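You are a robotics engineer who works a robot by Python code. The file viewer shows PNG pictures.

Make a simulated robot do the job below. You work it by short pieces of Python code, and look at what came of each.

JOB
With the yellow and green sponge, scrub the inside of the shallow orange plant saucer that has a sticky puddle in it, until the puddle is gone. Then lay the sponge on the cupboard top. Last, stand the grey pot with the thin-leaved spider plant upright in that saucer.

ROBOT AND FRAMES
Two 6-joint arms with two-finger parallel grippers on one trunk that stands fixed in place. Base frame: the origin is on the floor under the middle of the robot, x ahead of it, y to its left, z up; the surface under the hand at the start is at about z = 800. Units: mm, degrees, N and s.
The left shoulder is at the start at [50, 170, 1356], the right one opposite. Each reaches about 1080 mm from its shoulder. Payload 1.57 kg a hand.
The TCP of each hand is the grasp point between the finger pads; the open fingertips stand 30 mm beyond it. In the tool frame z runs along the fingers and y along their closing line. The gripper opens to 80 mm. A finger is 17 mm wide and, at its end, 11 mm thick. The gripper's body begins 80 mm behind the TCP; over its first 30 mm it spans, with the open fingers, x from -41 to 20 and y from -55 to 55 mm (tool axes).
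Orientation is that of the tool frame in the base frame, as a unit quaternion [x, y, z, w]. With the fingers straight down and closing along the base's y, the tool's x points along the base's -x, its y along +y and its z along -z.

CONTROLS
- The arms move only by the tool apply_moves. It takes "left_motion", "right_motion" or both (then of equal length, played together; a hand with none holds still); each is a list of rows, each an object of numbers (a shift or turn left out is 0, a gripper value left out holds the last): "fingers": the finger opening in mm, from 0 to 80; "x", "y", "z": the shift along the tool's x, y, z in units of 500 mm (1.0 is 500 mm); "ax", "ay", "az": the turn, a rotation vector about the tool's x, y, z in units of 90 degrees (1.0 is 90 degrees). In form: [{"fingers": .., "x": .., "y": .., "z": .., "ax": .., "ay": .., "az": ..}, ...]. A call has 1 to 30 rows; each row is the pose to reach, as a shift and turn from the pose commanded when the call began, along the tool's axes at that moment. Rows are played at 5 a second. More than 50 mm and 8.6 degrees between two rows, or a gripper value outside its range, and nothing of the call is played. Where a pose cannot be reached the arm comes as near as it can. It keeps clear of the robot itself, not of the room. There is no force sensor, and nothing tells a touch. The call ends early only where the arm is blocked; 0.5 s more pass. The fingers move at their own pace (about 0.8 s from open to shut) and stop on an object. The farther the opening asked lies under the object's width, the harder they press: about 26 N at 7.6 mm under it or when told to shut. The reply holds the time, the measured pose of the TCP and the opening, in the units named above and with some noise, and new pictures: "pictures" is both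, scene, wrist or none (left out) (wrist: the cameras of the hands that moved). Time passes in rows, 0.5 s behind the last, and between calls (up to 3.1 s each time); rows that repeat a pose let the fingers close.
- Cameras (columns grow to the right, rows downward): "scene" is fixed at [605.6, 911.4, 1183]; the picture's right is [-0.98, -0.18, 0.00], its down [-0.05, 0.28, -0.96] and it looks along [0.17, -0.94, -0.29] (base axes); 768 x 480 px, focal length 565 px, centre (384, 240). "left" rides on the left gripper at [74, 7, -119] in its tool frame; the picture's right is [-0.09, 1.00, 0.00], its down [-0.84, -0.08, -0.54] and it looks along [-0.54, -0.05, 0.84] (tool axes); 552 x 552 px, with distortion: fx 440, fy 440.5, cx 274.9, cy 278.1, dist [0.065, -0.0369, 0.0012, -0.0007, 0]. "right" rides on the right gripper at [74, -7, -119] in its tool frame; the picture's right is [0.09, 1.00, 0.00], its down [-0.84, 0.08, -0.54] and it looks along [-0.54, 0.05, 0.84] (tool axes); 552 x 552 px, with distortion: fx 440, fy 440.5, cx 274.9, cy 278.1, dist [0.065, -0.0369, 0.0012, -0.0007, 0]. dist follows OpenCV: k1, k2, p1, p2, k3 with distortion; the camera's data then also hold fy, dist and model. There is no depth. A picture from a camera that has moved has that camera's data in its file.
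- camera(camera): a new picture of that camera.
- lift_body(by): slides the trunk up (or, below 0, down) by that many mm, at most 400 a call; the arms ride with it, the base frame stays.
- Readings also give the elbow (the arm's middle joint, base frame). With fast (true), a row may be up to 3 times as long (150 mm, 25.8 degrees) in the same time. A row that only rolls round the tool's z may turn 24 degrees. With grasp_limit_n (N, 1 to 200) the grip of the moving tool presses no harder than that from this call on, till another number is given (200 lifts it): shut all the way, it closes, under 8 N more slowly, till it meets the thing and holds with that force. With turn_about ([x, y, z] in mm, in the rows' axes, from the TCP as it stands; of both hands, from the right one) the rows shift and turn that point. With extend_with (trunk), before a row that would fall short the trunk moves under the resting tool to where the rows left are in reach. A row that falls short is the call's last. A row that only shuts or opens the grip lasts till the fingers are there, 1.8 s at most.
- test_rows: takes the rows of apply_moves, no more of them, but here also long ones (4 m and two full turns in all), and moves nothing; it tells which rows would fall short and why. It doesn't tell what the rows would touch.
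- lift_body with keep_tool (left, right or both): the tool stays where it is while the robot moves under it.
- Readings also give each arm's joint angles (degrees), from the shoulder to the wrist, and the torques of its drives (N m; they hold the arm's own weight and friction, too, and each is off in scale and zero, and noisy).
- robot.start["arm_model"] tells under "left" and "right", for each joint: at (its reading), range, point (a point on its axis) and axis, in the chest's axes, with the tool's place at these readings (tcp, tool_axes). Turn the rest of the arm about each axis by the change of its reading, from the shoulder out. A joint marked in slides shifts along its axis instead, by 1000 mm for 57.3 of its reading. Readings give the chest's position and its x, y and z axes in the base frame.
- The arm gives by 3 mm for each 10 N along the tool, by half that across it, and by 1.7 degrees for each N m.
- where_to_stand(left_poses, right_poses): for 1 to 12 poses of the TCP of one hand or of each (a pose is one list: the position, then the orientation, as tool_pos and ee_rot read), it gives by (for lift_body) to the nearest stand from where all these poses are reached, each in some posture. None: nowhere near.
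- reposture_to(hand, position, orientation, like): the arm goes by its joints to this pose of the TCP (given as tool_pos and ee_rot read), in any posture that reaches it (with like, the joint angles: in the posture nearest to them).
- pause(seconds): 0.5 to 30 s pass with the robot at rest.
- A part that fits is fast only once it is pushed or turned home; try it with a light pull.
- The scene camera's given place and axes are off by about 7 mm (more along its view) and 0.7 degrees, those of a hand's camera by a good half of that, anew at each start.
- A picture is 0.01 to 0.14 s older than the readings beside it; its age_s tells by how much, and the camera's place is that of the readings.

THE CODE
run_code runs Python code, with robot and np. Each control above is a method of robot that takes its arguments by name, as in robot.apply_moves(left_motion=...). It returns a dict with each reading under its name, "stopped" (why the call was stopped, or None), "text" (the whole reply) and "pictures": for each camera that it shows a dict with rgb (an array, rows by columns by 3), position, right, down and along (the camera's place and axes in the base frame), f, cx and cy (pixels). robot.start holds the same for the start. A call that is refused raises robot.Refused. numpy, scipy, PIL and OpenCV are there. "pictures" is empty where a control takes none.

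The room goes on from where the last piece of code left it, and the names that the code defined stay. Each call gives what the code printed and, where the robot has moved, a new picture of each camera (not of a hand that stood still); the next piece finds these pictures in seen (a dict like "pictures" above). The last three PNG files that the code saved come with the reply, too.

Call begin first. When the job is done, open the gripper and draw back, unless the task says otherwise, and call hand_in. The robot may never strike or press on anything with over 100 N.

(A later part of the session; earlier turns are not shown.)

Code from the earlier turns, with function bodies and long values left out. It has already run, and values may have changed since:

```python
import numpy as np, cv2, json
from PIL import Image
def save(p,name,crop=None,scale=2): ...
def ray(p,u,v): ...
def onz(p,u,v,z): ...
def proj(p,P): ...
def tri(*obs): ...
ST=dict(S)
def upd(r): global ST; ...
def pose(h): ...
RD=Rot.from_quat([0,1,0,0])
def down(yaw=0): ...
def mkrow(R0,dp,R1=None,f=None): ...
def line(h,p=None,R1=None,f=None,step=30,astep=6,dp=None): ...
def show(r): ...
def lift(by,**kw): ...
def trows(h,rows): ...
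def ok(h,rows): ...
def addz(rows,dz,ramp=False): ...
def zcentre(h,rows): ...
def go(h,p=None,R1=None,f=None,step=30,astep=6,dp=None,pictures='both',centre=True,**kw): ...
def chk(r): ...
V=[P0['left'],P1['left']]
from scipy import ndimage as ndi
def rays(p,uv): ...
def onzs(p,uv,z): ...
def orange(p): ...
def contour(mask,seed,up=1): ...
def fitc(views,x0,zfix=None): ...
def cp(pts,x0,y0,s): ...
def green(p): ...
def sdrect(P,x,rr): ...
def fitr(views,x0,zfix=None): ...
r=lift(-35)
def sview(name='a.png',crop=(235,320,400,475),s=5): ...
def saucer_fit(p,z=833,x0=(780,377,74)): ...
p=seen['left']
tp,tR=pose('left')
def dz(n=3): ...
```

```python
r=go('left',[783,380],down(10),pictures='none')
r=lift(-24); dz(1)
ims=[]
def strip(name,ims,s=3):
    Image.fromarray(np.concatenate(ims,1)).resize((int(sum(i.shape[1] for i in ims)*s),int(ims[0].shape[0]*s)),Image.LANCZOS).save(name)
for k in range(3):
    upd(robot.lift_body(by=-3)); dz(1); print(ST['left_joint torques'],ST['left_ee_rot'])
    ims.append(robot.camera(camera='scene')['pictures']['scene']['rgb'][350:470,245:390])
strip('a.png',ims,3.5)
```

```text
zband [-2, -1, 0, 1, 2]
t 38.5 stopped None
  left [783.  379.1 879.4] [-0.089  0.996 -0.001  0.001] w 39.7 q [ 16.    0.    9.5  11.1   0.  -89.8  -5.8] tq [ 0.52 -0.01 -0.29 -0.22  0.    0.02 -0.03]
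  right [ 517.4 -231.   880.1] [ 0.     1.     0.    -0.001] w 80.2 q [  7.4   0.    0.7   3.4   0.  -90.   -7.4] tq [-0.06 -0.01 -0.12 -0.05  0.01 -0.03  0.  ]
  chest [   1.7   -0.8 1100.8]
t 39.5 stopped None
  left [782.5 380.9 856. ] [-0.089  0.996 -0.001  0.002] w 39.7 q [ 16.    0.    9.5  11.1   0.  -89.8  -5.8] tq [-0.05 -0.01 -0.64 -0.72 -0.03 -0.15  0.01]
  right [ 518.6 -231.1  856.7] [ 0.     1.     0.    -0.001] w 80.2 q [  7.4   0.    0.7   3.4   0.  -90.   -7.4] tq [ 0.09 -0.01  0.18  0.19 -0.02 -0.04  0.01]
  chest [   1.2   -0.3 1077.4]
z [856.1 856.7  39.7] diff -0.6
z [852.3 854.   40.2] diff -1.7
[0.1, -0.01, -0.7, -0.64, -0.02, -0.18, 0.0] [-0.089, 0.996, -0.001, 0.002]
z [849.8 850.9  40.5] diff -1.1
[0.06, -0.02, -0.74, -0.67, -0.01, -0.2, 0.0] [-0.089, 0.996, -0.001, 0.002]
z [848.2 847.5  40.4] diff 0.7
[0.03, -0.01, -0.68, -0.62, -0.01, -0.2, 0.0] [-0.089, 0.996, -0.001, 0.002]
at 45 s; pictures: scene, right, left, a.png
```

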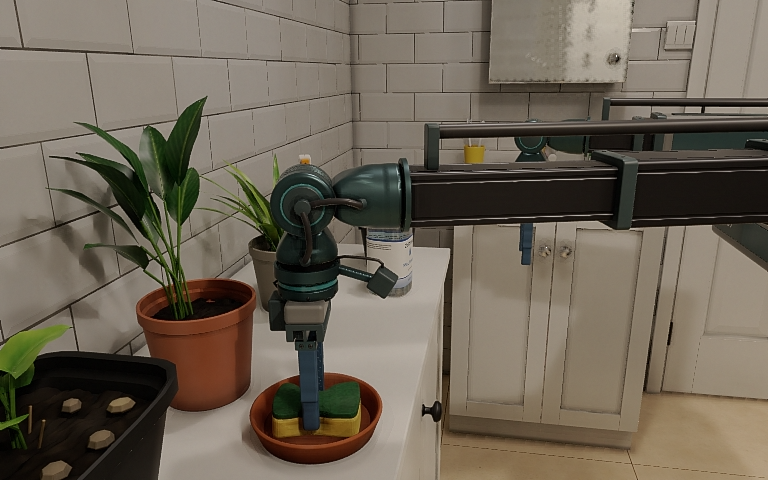

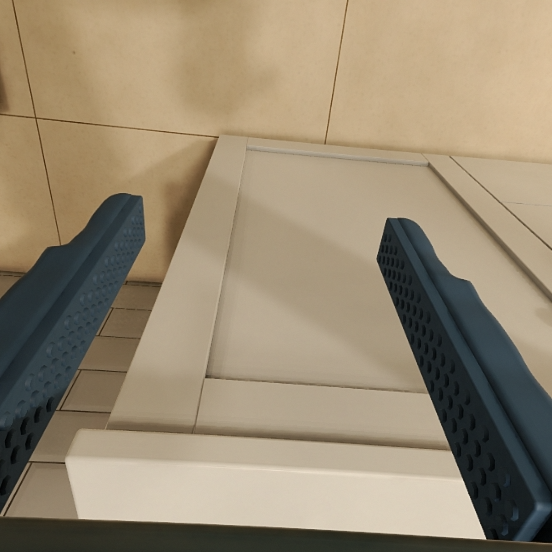

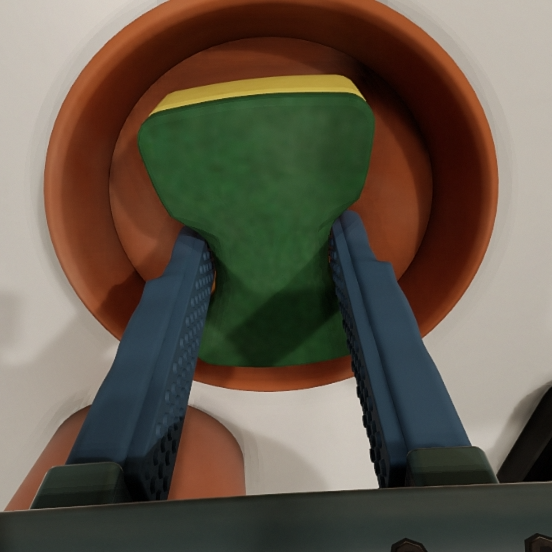

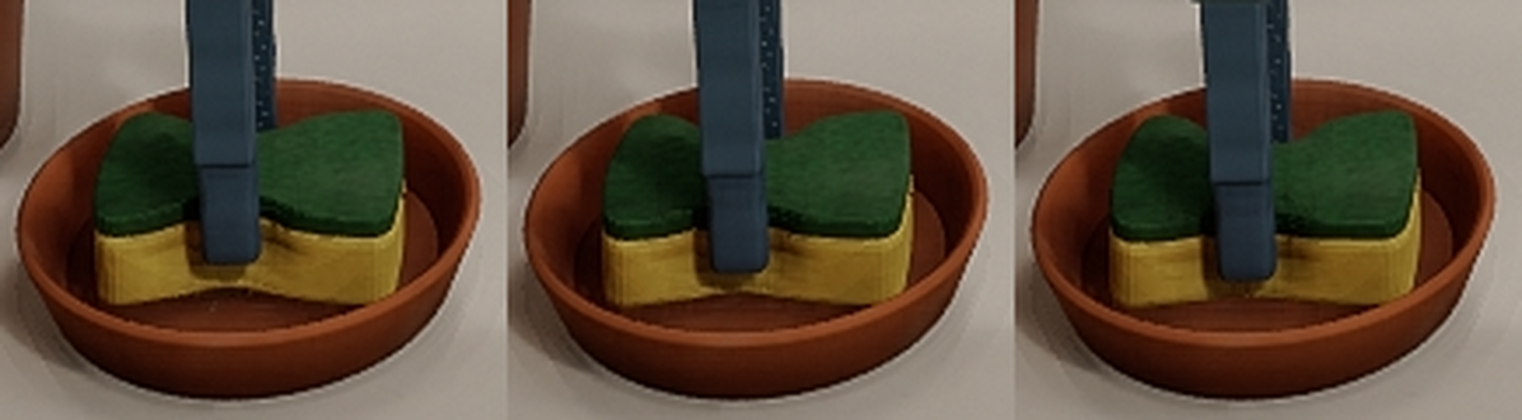

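```python
print('before',saucer_fit(seen['left']))
def scrub(path,pictures='both',**kw):
    # path: list of (dx,dy,dyaw) in base axes relative to the present commanded pose
    p0,R0=pose('left')
    yaw=(R0*RD.inv()).as_euler('zyx',degrees=True)[0]; R0=down(yaw)
    rows=[mkrow(R0,[a,b,0],down(yaw+c)) for a,b,c in path]
    r=upd(robot.apply_moves(left_motion=rows,pictures=pictures,**kw));chk(r)
    print(r['time'],r['stopped'],np.array(r['left_tool_pos']),r['right_tool_pos'][2],r['left_grip_width'],r['left_joint torques'])
    return r
r=scrub([(-4,0,0),(-8,0,0),(-10,0,0)]);print(saucer_fit(r['pictures']['left']));i1=r['pictures']['left']['rgb']
r=scrub([(6,0,0),(12,0,0),(16,0,0)]);print(saucer_fit(r['pictures']['left']));i2=r['pictures']['left']['rgb']
r=scrub([(-4,0,0),(-8,0,0)]);print(saucer_fit(r['pictures']['left']))
strip('a.png',[i1,i2],1)
```

```text
before (array([780.623, 379.635,  73.554]), np.float64(0.25), 806)
46.8 None [775.8 381.1 847. ] 847.3 40.5 [1.43, -0.01, -3.53, -3.67, -0.28, -0.94, -0.03]
(array([780.373, 378.963,  73.361]), np.float64(0.29), 888)
47.8 None [787.7 379.4 847.6] 847.5 40.5 [-0.83, -0.01, 2.92, 2.94, 0.28, 0.71, -0.02]
(array([781.625, 378.149,  73.671]), np.float64(0.29), 762)
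48.5 None [782.8 380.3 847.2] 847.4 40.5 [0.84, -0.01, -2.42, -2.66, -0.07, -0.55, -0.03]
(array([781.033, 379.146,  73.667]), np.float64(0.28), 838)
at 49 s; pictures: scene, a.png
```

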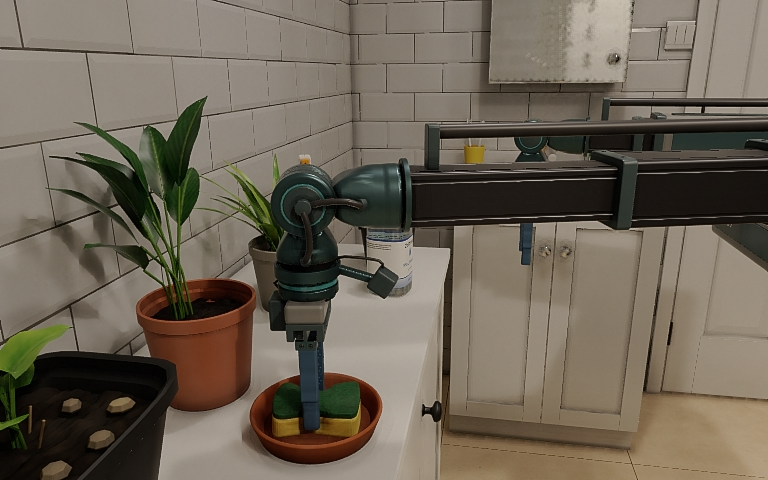

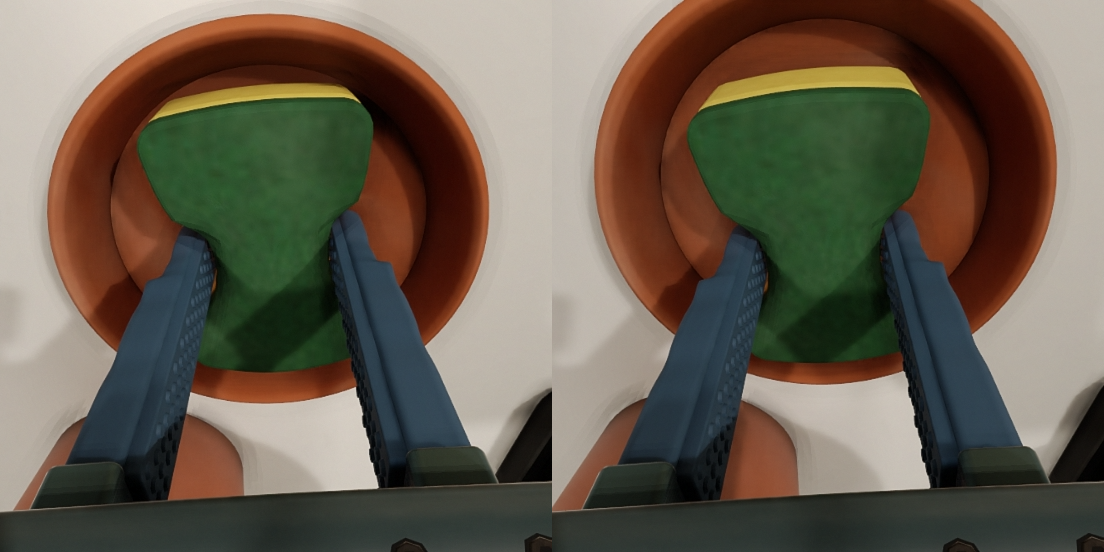

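```python
def circles(rx=11,ry=12,n=7,turns=4,sgn=1,yaw=0):
    N=n*turns
    return [(rx*np.cos(sgn*2*np.pi*i/n),ry*np.sin(sgn*2*np.pi*i/n),yaw*np.sin(2*np.pi*i/(2*n))) for i in range(N+1)]+[(0,0,0)]
for s in (1,-1):
    r=scrub(circles(sgn=s));print(saucer_fit(r['pictures']['left']))
zs=ST['right_tool_pos'][2]
r=lift(55)
p=sview()
```

```text
54.9 None [781.6 379.1 847.3] 846.6 40.5 [2.67, 0.0, -1.92, -2.37, -0.67, -0.49, -0.04]
(array([781.628, 379.07 ,  73.735]), np.float64(0.29), 744)
61.3 None [782.9 379.1 846.4] 846.6 40.5 [-0.59, -0.01, -3.01, -3.3, 0.4, -0.79, -0.03]
(array([780.47 , 378.969,  73.757]), np.float64(0.26), 855)
t 62.5 stopped None
  left [780.9 380.5 901.1] [-0.088  0.996 -0.002  0.001] w 39.8 q [ 16.1   0.    9.6  11.    0.2 -89.9  -5.9] tq [ 0.15  0.   -0.06  0.11 -0.01 -0.03  0.  ]
  right [ 518.3 -231.1  901.4] [ 0.     1.     0.    -0.001] w 80.2 q [  7.5   0.    0.7   3.4   0.  -90.   -7.5] tq [-0.08 -0.02  0.1  -0.33 -0.01 -0.02  0.  ]
  chest [   3.6    0.2 1123.1]
at 62 s; pictures: scene, right, left, a.png
```

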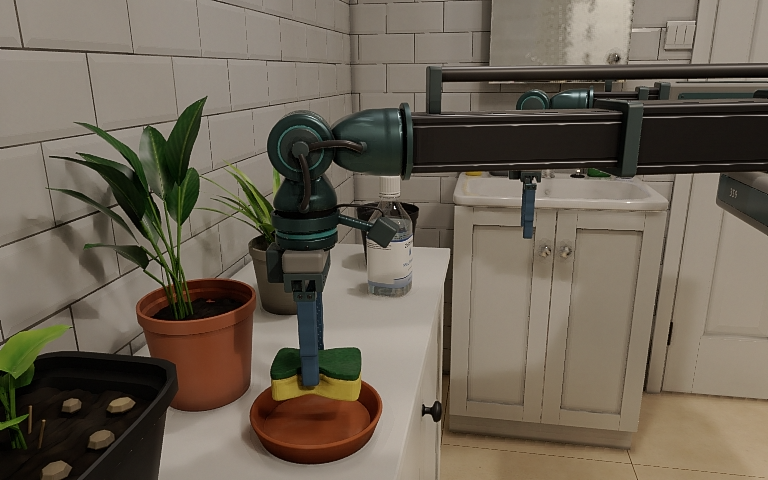

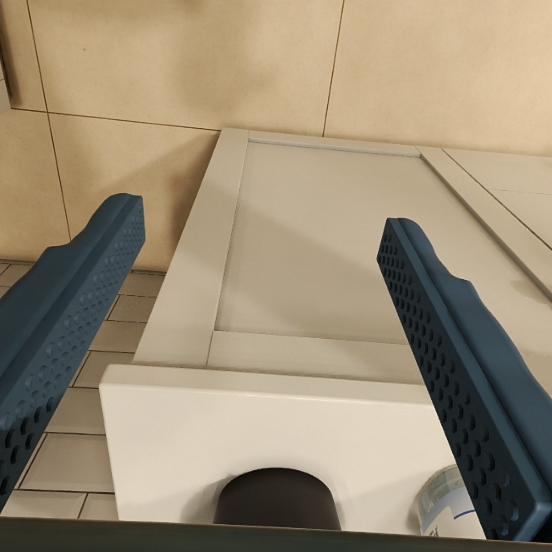

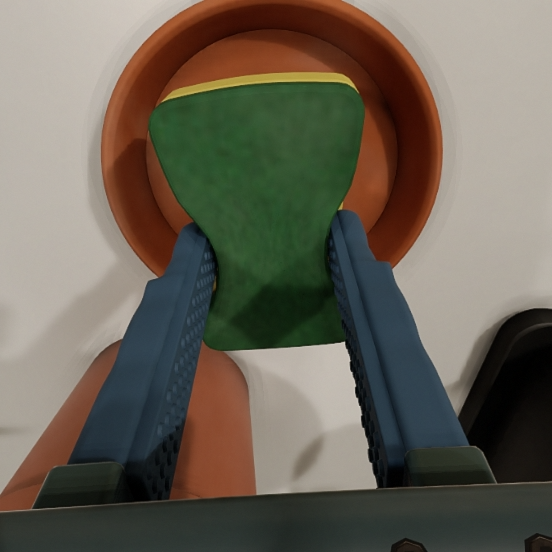

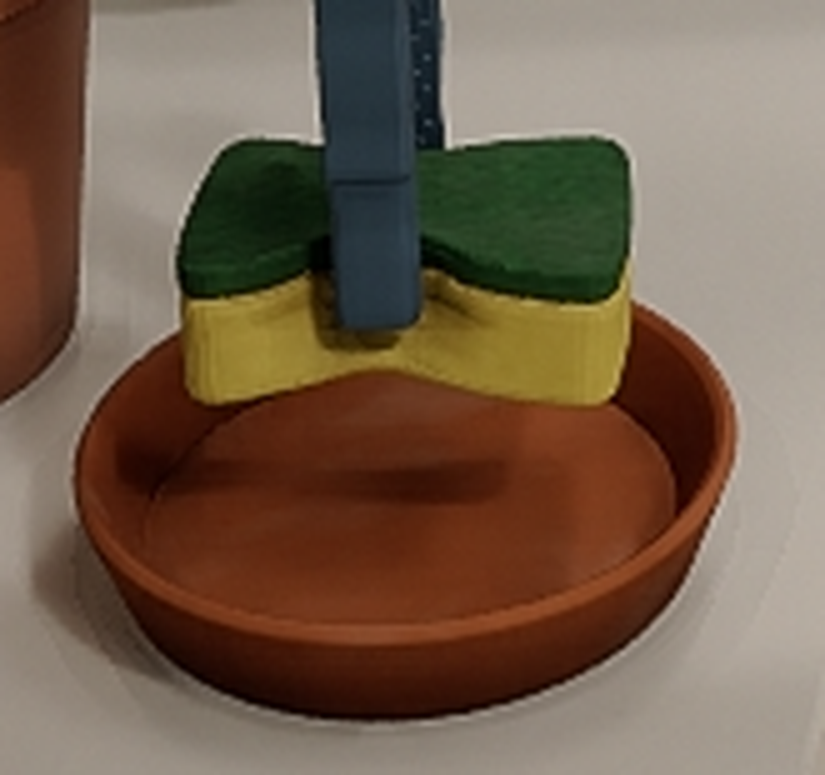

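```python
r=lift(50)
r=go('left',[765,270],down(10),step=25)
save(r['pictures']['left'],'b.png',(330,0,552,260),4)
p=sview()
```

```text
t 63.7 stopped None
  left [782.  380.5 951.1] [-0.088  0.996 -0.002  0.001] w 39.8 q [ 16.1   0.    9.6  11.    0.2 -89.9  -5.9] tq [ 0.18 -0.02 -0.32  0.04  0.   -0.01  0.  ]
  right [ 518.4 -231.6  952. ] [ 0.     1.     0.    -0.001] w 80.2 q [  7.5   0.    0.7   3.4   0.  -90.   -7.5] tq [-0.09 -0.02  0.12 -0.43 -0.01 -0.02  0.  ]
  chest [   1.6    1.6 1172.4]
  zband [-2, -1, 0, 1]
t 65.1 stopped None
  left [764.6 271.6 950.9] [-0.088  0.996 -0.002  0.001] w 39.8 q [  8.1   0.    8.5   9.8   0.1 -89.9   2.1] tq [ 0.18  0.    0.06  0.28  0.09 -0.13 -0.03]
  right [ 518.2 -231.7  952.1] [ 0.     1.     0.    -0.001] w 80.2 q [  7.5   0.    0.7   3.4   0.  -90.   -7.5] tq [ 0.27 -0.02  0.08 -0.04  0.01 -0.03 -0.01]
  chest [   1.5    1.4 1172.5]
at 65 s; pictures: scene, right, left, b.png, a.png
```

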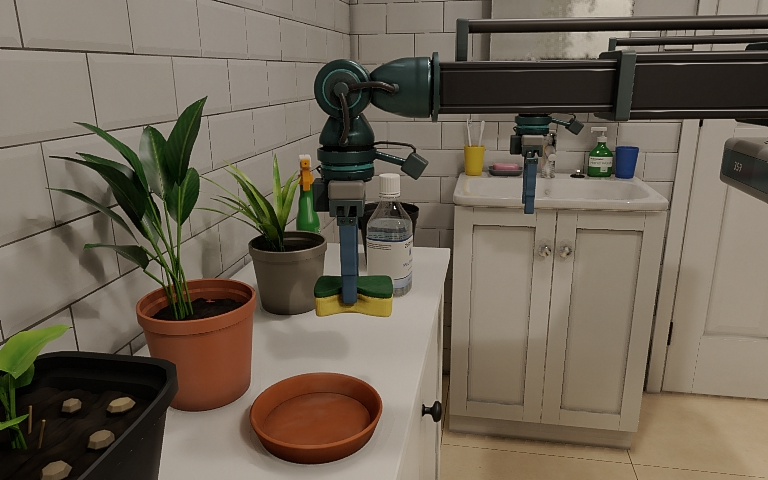

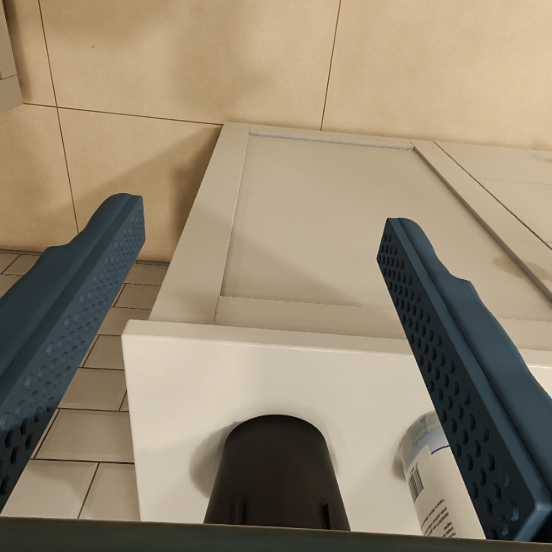

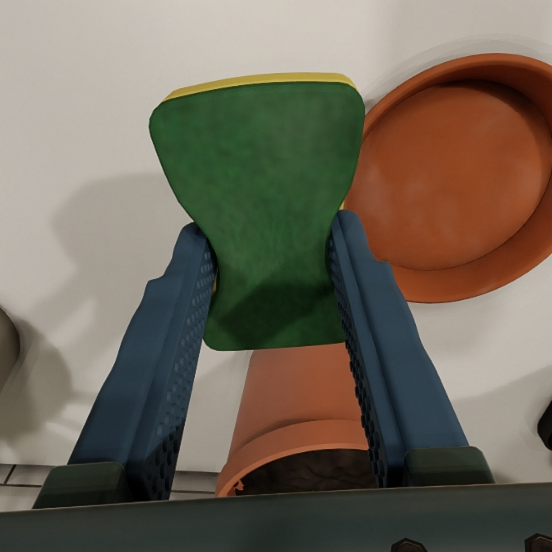

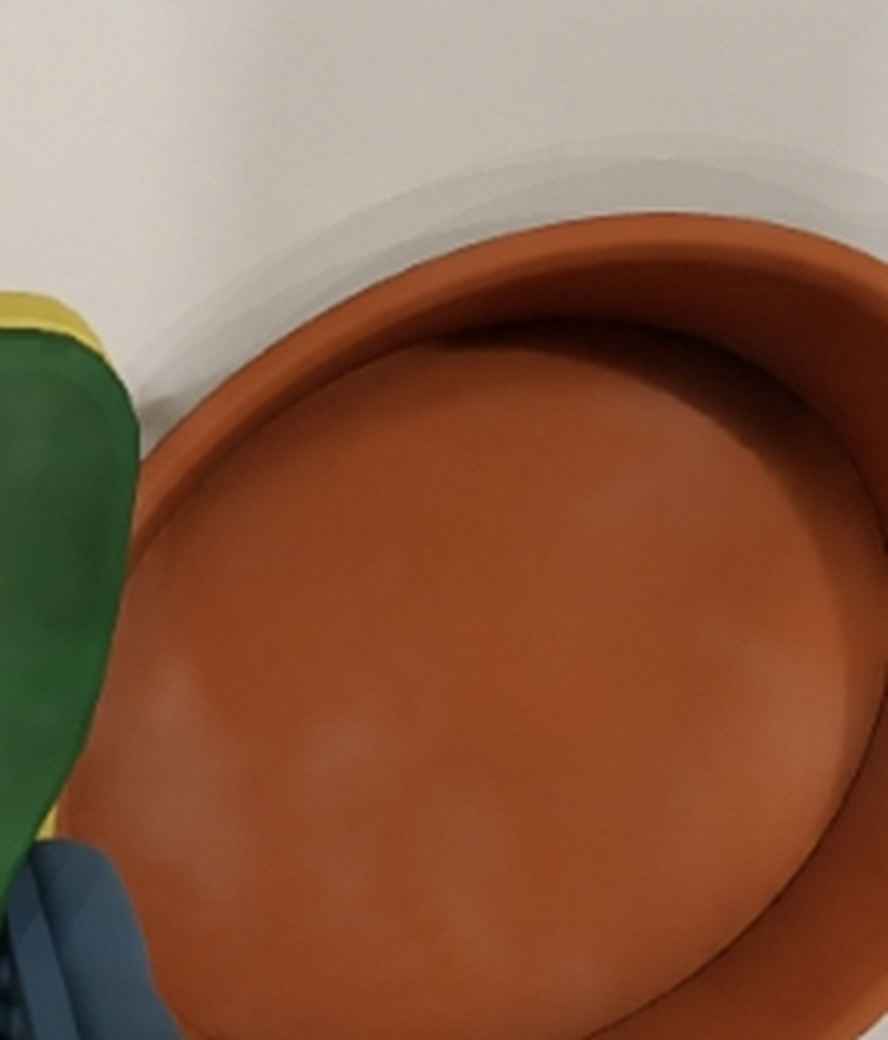

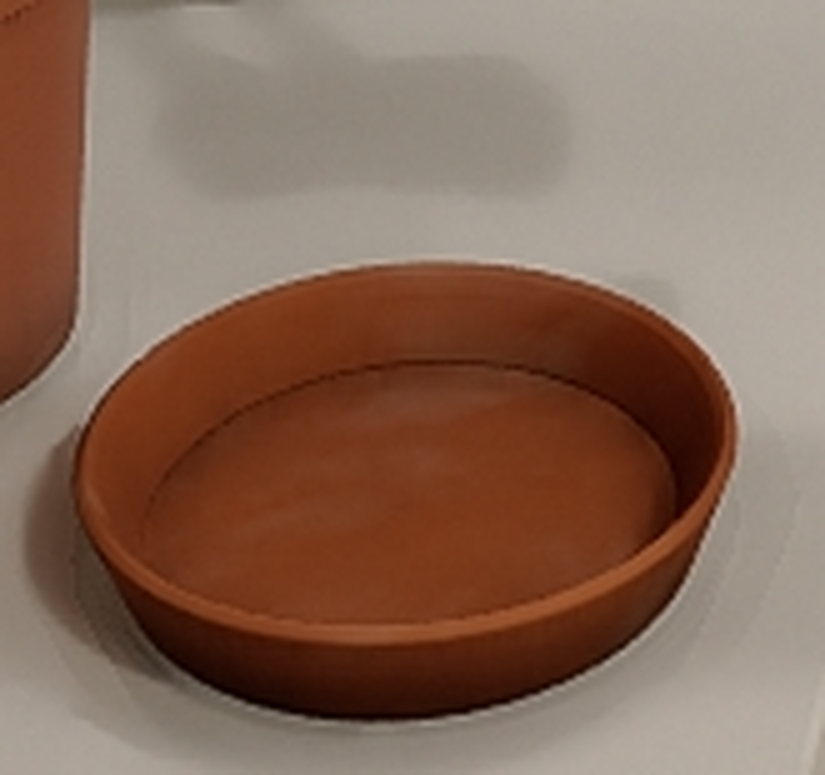

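```python
r=go('left',[782,378.5],down(-65),step=25,pictures='none')
r=lift(-85)
r=lift(848-ST['right_tool_pos'][2])
for s in (1,-1):
    r=scrub(circles(sgn=s,rx=12,ry=11));print(saucer_fit(r['pictures']['left']))
save(r['pictures']['left'],'b.png',scale=1)
r=lift(70)
p=sview()
```

```text
zband [-1, 0, 1, 2]
t 68.3 stopped None
  left [782.7 377.  951.6] [ 0.538  0.843  0.003 -0.004] w 39.8 q [ 15.7   0.    9.7  10.9  -0.4 -90.  -80.7] tq [ 0.37 -0.01 -0.37 -0.26 -0.07  0.04  0.05]
  right [ 518.2 -231.6  952.1] [ 0.     1.     0.    -0.001] w 80.2 q [  7.5   0.    0.7   3.4   0.  -90.   -7.5] tq [-0.11  0.   -0.14  0.2  -0.01 -0.02  0.  ]
  chest [   1.5    1.6 1172.5]
t 69.9 stopped None
  left [782.3 377.2 865.8] [ 0.537  0.843  0.003 -0.004] w 39.8 q [ 15.7   0.    9.7  10.9  -0.5 -90.  -80.7] tq [-0.19 -0.02  0.16  0.29 -0.04 -0.01  0.  ]
  right [ 519.2 -231.1  867.1] [ 0.     1.     0.    -0.001] w 80.2 q [  7.5   0.    0.7   3.4   0.  -90.   -7.5] tq [-0.05 -0.02  0.31  0.29 -0.01 -0.02  0.01]
  chest [   1.1   -0.2 1090. ]
t 70.6 stopped None
  left [782.5 376.2 848.9] [ 0.537  0.843  0.003 -0.004] w 40.7 q [ 15.7   0.    9.7  10.9  -0.4 -89.9 -80.7] tq [-0.4  -0.02 -0.15 -0.04 -0.05 -0.16  0.03]
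  right [ 518.7 -231.5  846.8] [ 0.     1.     0.    -0.001] w 80.2 q [  7.4   0.    0.7   3.4   0.  -90.1  -7.4] tq [-0.43 -0.01  0.22  0.16  0.   -0.08  0.01]
  chest [   0.    -1.2 1068.2]
77.0 None [783.4 375.4 847.9] 846.7 40.5 [1.46, -0.02, -2.65, -2.64, -0.5, -0.55, 0.03]
(array([779.332, 378.177,  73.529]), np.float64(0.25), 769)
83.5 None [783.7 378.1 846.8] 846.7 40.5 [-0.11, -0.02, -3.13, -3.26, 0.22, -0.73, -0.04]
(array([778.705, 377.715,  73.824]), np.float64(0.26), 847)
t 84.8 stopped None
  left [782.3 377.1 917.5] [ 0.538  0.843  0.    -0.003] w 39.7 q [ 15.7   0.    9.8  10.8  -0.3 -90.  -80.8] tq [ 0.18 -0.02 -0.59  0.01 -0.06 -0.01  0.01]
  right [ 520.  -230.1  917.6] [ 0.     1.     0.    -0.001] w 80.2 q [  7.4   0.    0.7   3.4   0.  -90.   -7.4] tq [-0.21 -0.01 -0.45 -0.4  -0.01 -0.02  0.01]
  chest [   1.8   -0.1 1138.5]
at 85 s; pictures: scene, right, left, b.png, a.png
```

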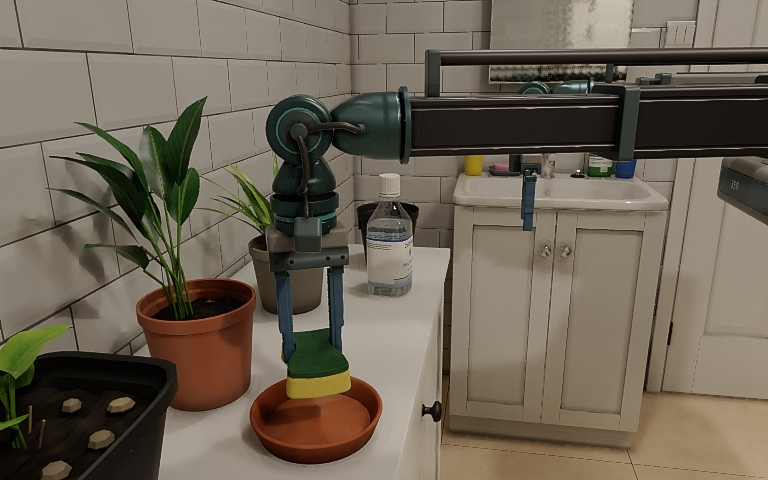

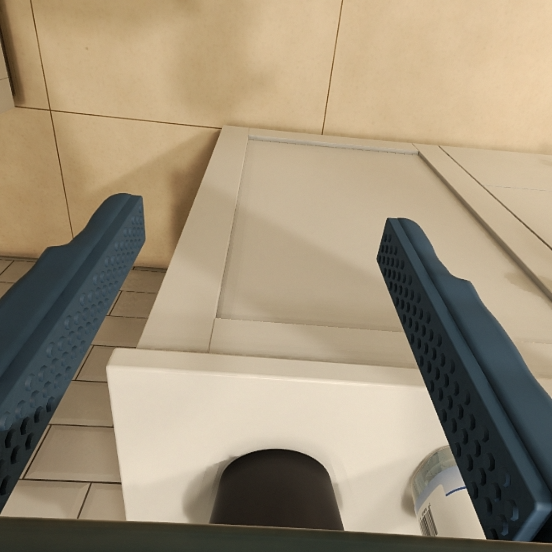

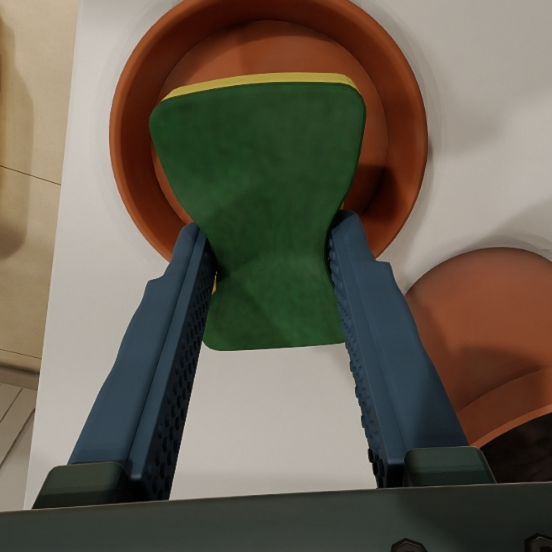

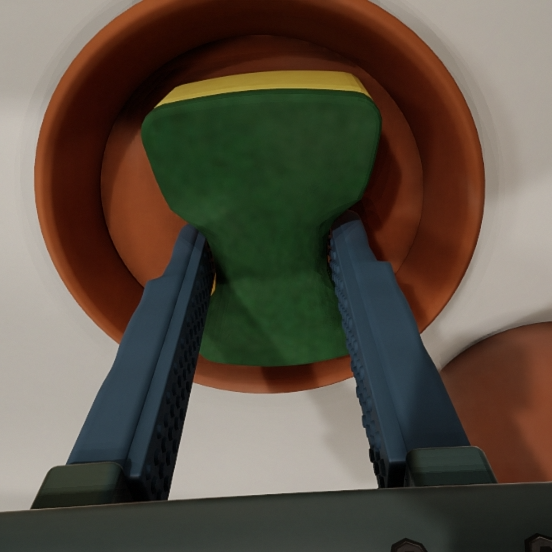

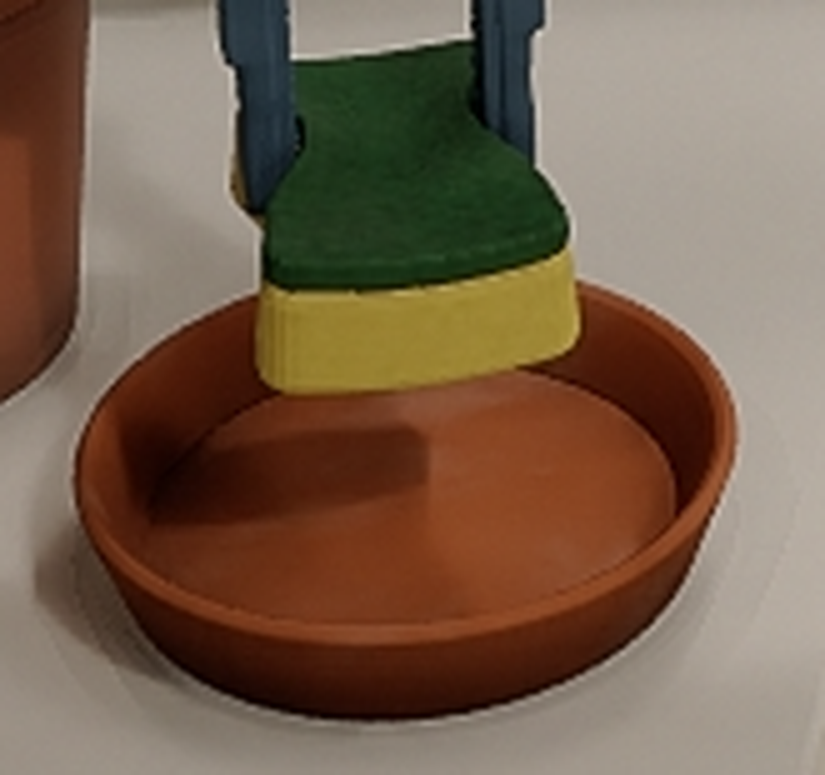

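```python
r=go('left',[765,200],down(-45),step=25,pictures='none')
r=go('left',[768,74],down(-29.4),step=25,pictures='none')
r=lift(-50)
r=lift(847-ST['right_tool_pos'][2])
p=sview('a.png',(325,250,435,345),8)
```

```text
zband [-2, -1, 0, 1]
t 87.0 stopped None
  left [766.2 199.5 917.6] [0.385 0.923 0.001 0.   ] w 39.7 q [  2.3   0.    8.5   9.5  -0.1 -89.9 -47.5] tq [ 0.49 -0.02  0.02  0.19  0.07 -0.06 -0.05]
  right [ 519.6 -230.4  917.7] [ 0.     1.     0.    -0.001] w 80.2 q [  7.5   0.    0.7   3.4   0.  -90.   -7.5] tq [ 0.13 -0.02  0.01 -0.07  0.   -0.02  0.  ]
  chest [   1.6   -0.4 1138.5]
  zband [-1, 0, 1, 2]
t 88.6 stopped None
  left [766.3  72.9 917.3] [ 0.252  0.968 -0.002  0.001] w 39.7 q [ -7.6   0.    8.7   9.7   0.2 -89.8 -21.5] tq [-0.49 -0.01 -0.43 -0.3   0.08 -0.08  0.04]
  right [ 519.7 -230.6  917.6] [ 0.     1.     0.    -0.001] w 80.2 q [  7.5   0.    0.7   3.4   0.  -90.   -7.5] tq [ 0.09 -0.02 -0.18 -0.06  0.03 -0.02 -0.01]
  chest [   2.2   -0.2 1138.6]
t 89.8 stopped None
  left [766.   72.8 867.8] [ 0.253  0.968 -0.003  0.001] w 39.7 q [ -7.6   0.    8.7   9.7   0.3 -89.8 -21.6] tq [ 0.22 -0.01 -0.06  0.08 -0.01 -0.03  0.01]
  right [ 519.5 -231.1  868.4] [ 0.     1.     0.    -0.001] w 80.2 q [  7.4   0.    0.7   3.4   0.  -90.   -7.4] tq [-0.2  -0.02 -0.02  0.31 -0.01 -0.02  0.  ]
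  chest [   0.8   -0.8 1088.7]
t 90.6 stopped None
  left [767.2  73.1 845.5] [ 0.253  0.968 -0.003  0.001] w 40.1 q [ -7.6   0.    8.7   9.7   0.3 -89.8 -21.6] tq [ 0.6  -0.01  0.3   0.33 -0.02 -0.04 -0.03]
  right [ 517.  -231.6  846. ] [ 0.     1.     0.    -0.001] w 80.2 q [  7.5   0.    0.7   3.4   0.  -90.   -7.5] tq [-0.64  0.   -0.12 -0.24 -0.01 -0.03  0.05]
  chest [   1.6    0.7 1067. ]
at 91 s; pictures: scene, right, left, a.png
```

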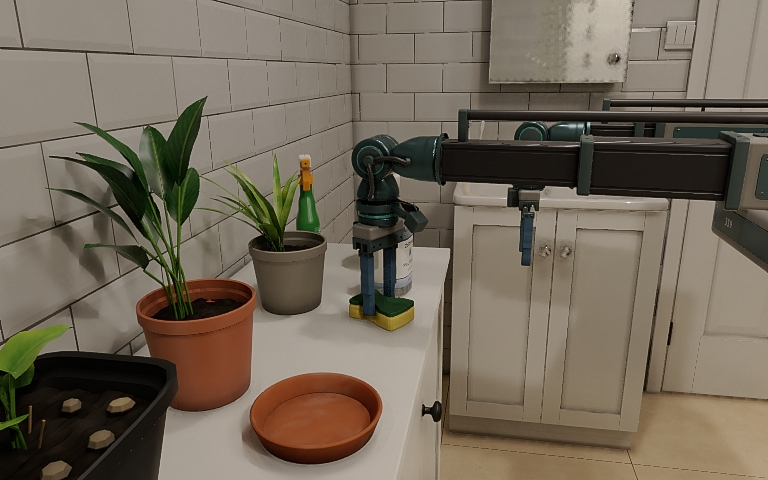

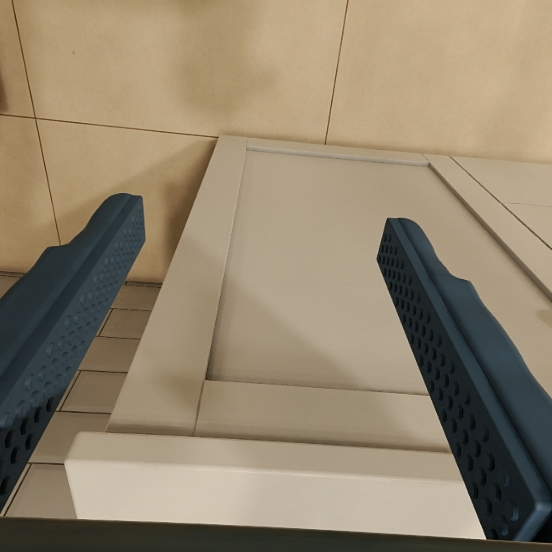

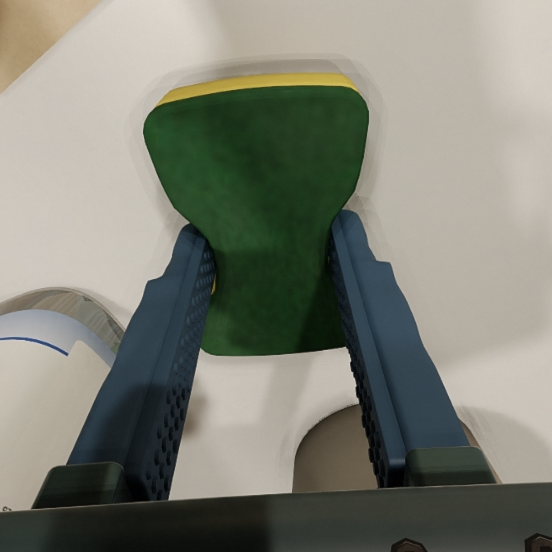

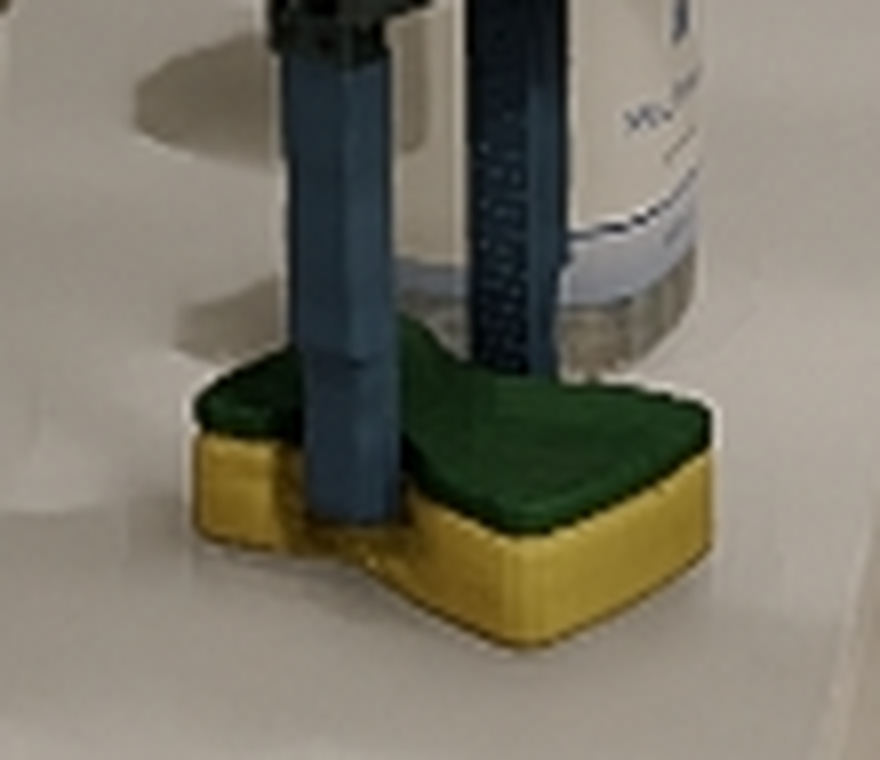

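```python
r=upd(robot.apply_moves(left_motion=[{'fingers':f} for f in (48,58,68,80,80)],pictures='none'));show(r)
r=lift(210)
```

```text
t 93.2 stopped None
  left [767.1  72.7 845.9] [ 0.252  0.968 -0.001  0.003] w 79.6 q [ -7.7   0.    8.7   9.7   0.2 -89.5 -21.6] tq [ 0.17 -0.02  0.06 -0.07 -0.02 -0.01  0.  ]
  right [ 517.2 -231.3  846.4] [ 0.     1.     0.    -0.001] w 80.2 q [  7.5   0.    0.7   3.4   0.  -90.   -7.5] tq [-0.05 -0.01 -0.35 -0.02 -0.02 -0.01  0.01]
  chest [   1.    -0.1 1067.4]
t 96.2 stopped None
  left [ 767.2   74.1 1056. ] [ 0.252  0.968 -0.001  0.003] w 79.6 q [ -7.6   0.    8.7   9.7   0.2 -89.6 -21.6] tq [ 0.16 -0.02 -0.08 -0.35 -0.02 -0.01  0.01]
  right [ 518.9 -230.8 1055.4] [ 0.     1.     0.    -0.001] w 80.2 q [  7.4   0.    0.7   3.4   0.  -90.   -7.4] tq [ 0.   -0.02  0.09 -0.36  0.   -0.02  0.  ]
  chest [   1.    -0.5 1277.5]
at 96 s; pictures: scene, right, left
```

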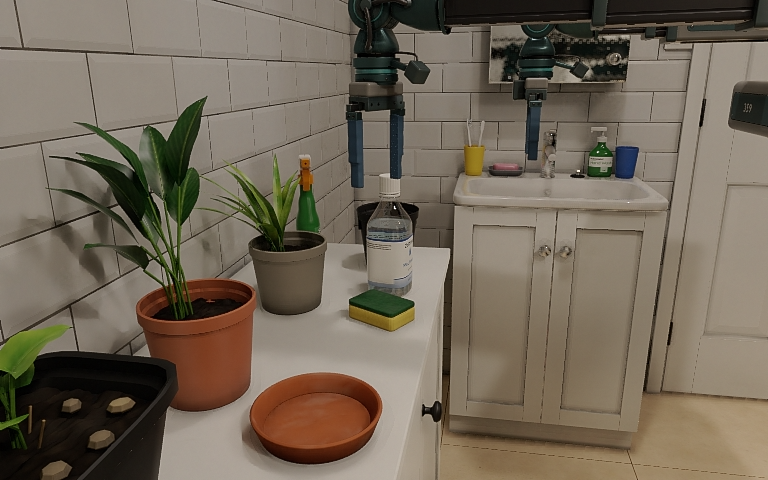

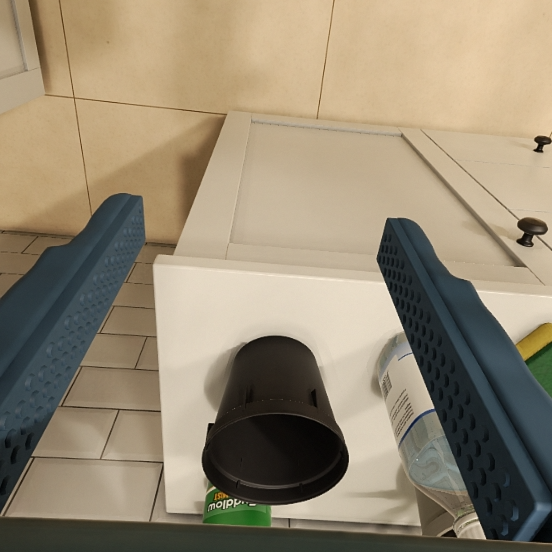

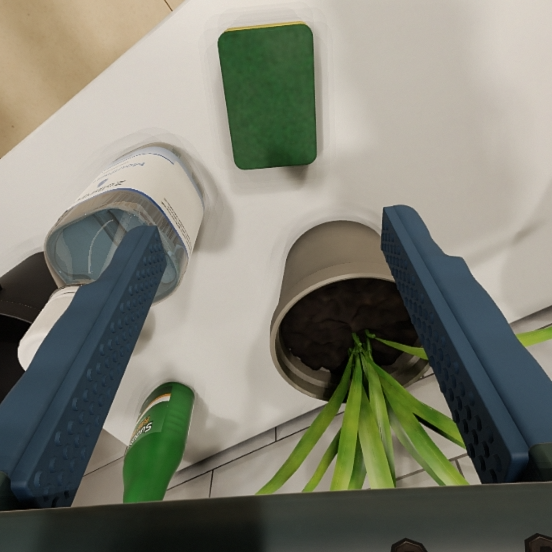

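```python
W=[seen['left']]
r=lift(50)
r=go('left',[830,45],down(0),step=25);W.append(r['pictures']['left'])
r=go('left',[870,45],down(0),step=25);W.append(r['pictures']['left'])
save(W[0],'a.png',(255,205,455,415),4.5)
save(W[1],'b.png',(150,100,390,360),4)
save(W[2],'c.png',(150,50,390,310),4)
```

```text
t 97.4 stopped None
  left [ 766.9   73.6 1106.5] [ 0.252  0.968 -0.001  0.003] w 79.6 q [ -7.6   0.    8.7   9.7   0.2 -89.6 -21.6] tq [ 0.03 -0.01 -0.52  0.04 -0.01 -0.02 -0.01]
  right [ 518.6 -231.4 1105.8] [ 0.     1.     0.    -0.001] w 80.2 q [  7.4   0.    0.7   3.4   0.  -90.   -7.4] tq [-0.22 -0.02 -0.39  0.09  0.01 -0.02  0.  ]
  chest [   2.6   -0.7 1326.9]
  zband [-2, -1, 0, 1]
t 98.9 stopped None
  left [ 829.6   45.  1105.8] [ 0.     1.     0.001 -0.002] w 79.6 q [ -9.2   0.   10.7  11.6  -0.1 -90.    9.3] tq [ 0.49 -0.01 -0.45 -0.37  0.06  0.06 -0.04]
  right [ 518.3 -231.4 1105.9] [ 0.     1.     0.    -0.001] w 80.2 q [  7.4   0.    0.7   3.4   0.  -90.   -7.4] tq [ 0.02 -0.01 -0.03 -0.17  0.   -0.04  0.  ]
  chest [   2.5   -0.7 1326.9]
  zband [-2, -1, 0, 1, 2]
t 99.9 stopped None
  left [ 871.2   44.9 1106.1] [ 0.     1.     0.001 -0.002] w 79.6 q [ -8.7   0.   11.8  12.8  -0.1 -90.    8.7] tq [-0.34 -0.01 -0.3  -0.23 -0.03  0.07  0.02]
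  right [ 518.2 -231.4 1105.8] [ 0.     1.     0.    -0.001] w 80.2 q [  7.4   0.    0.7   3.4   0.  -90.   -7.4] tq [-0.03 -0.01  0.35  0.03 -0.01 -0.02  0.01]
  chest [   2.5   -0.8 1326.9]
at 100 s; pictures: scene, right, left, a.png, b.png, c.png
```

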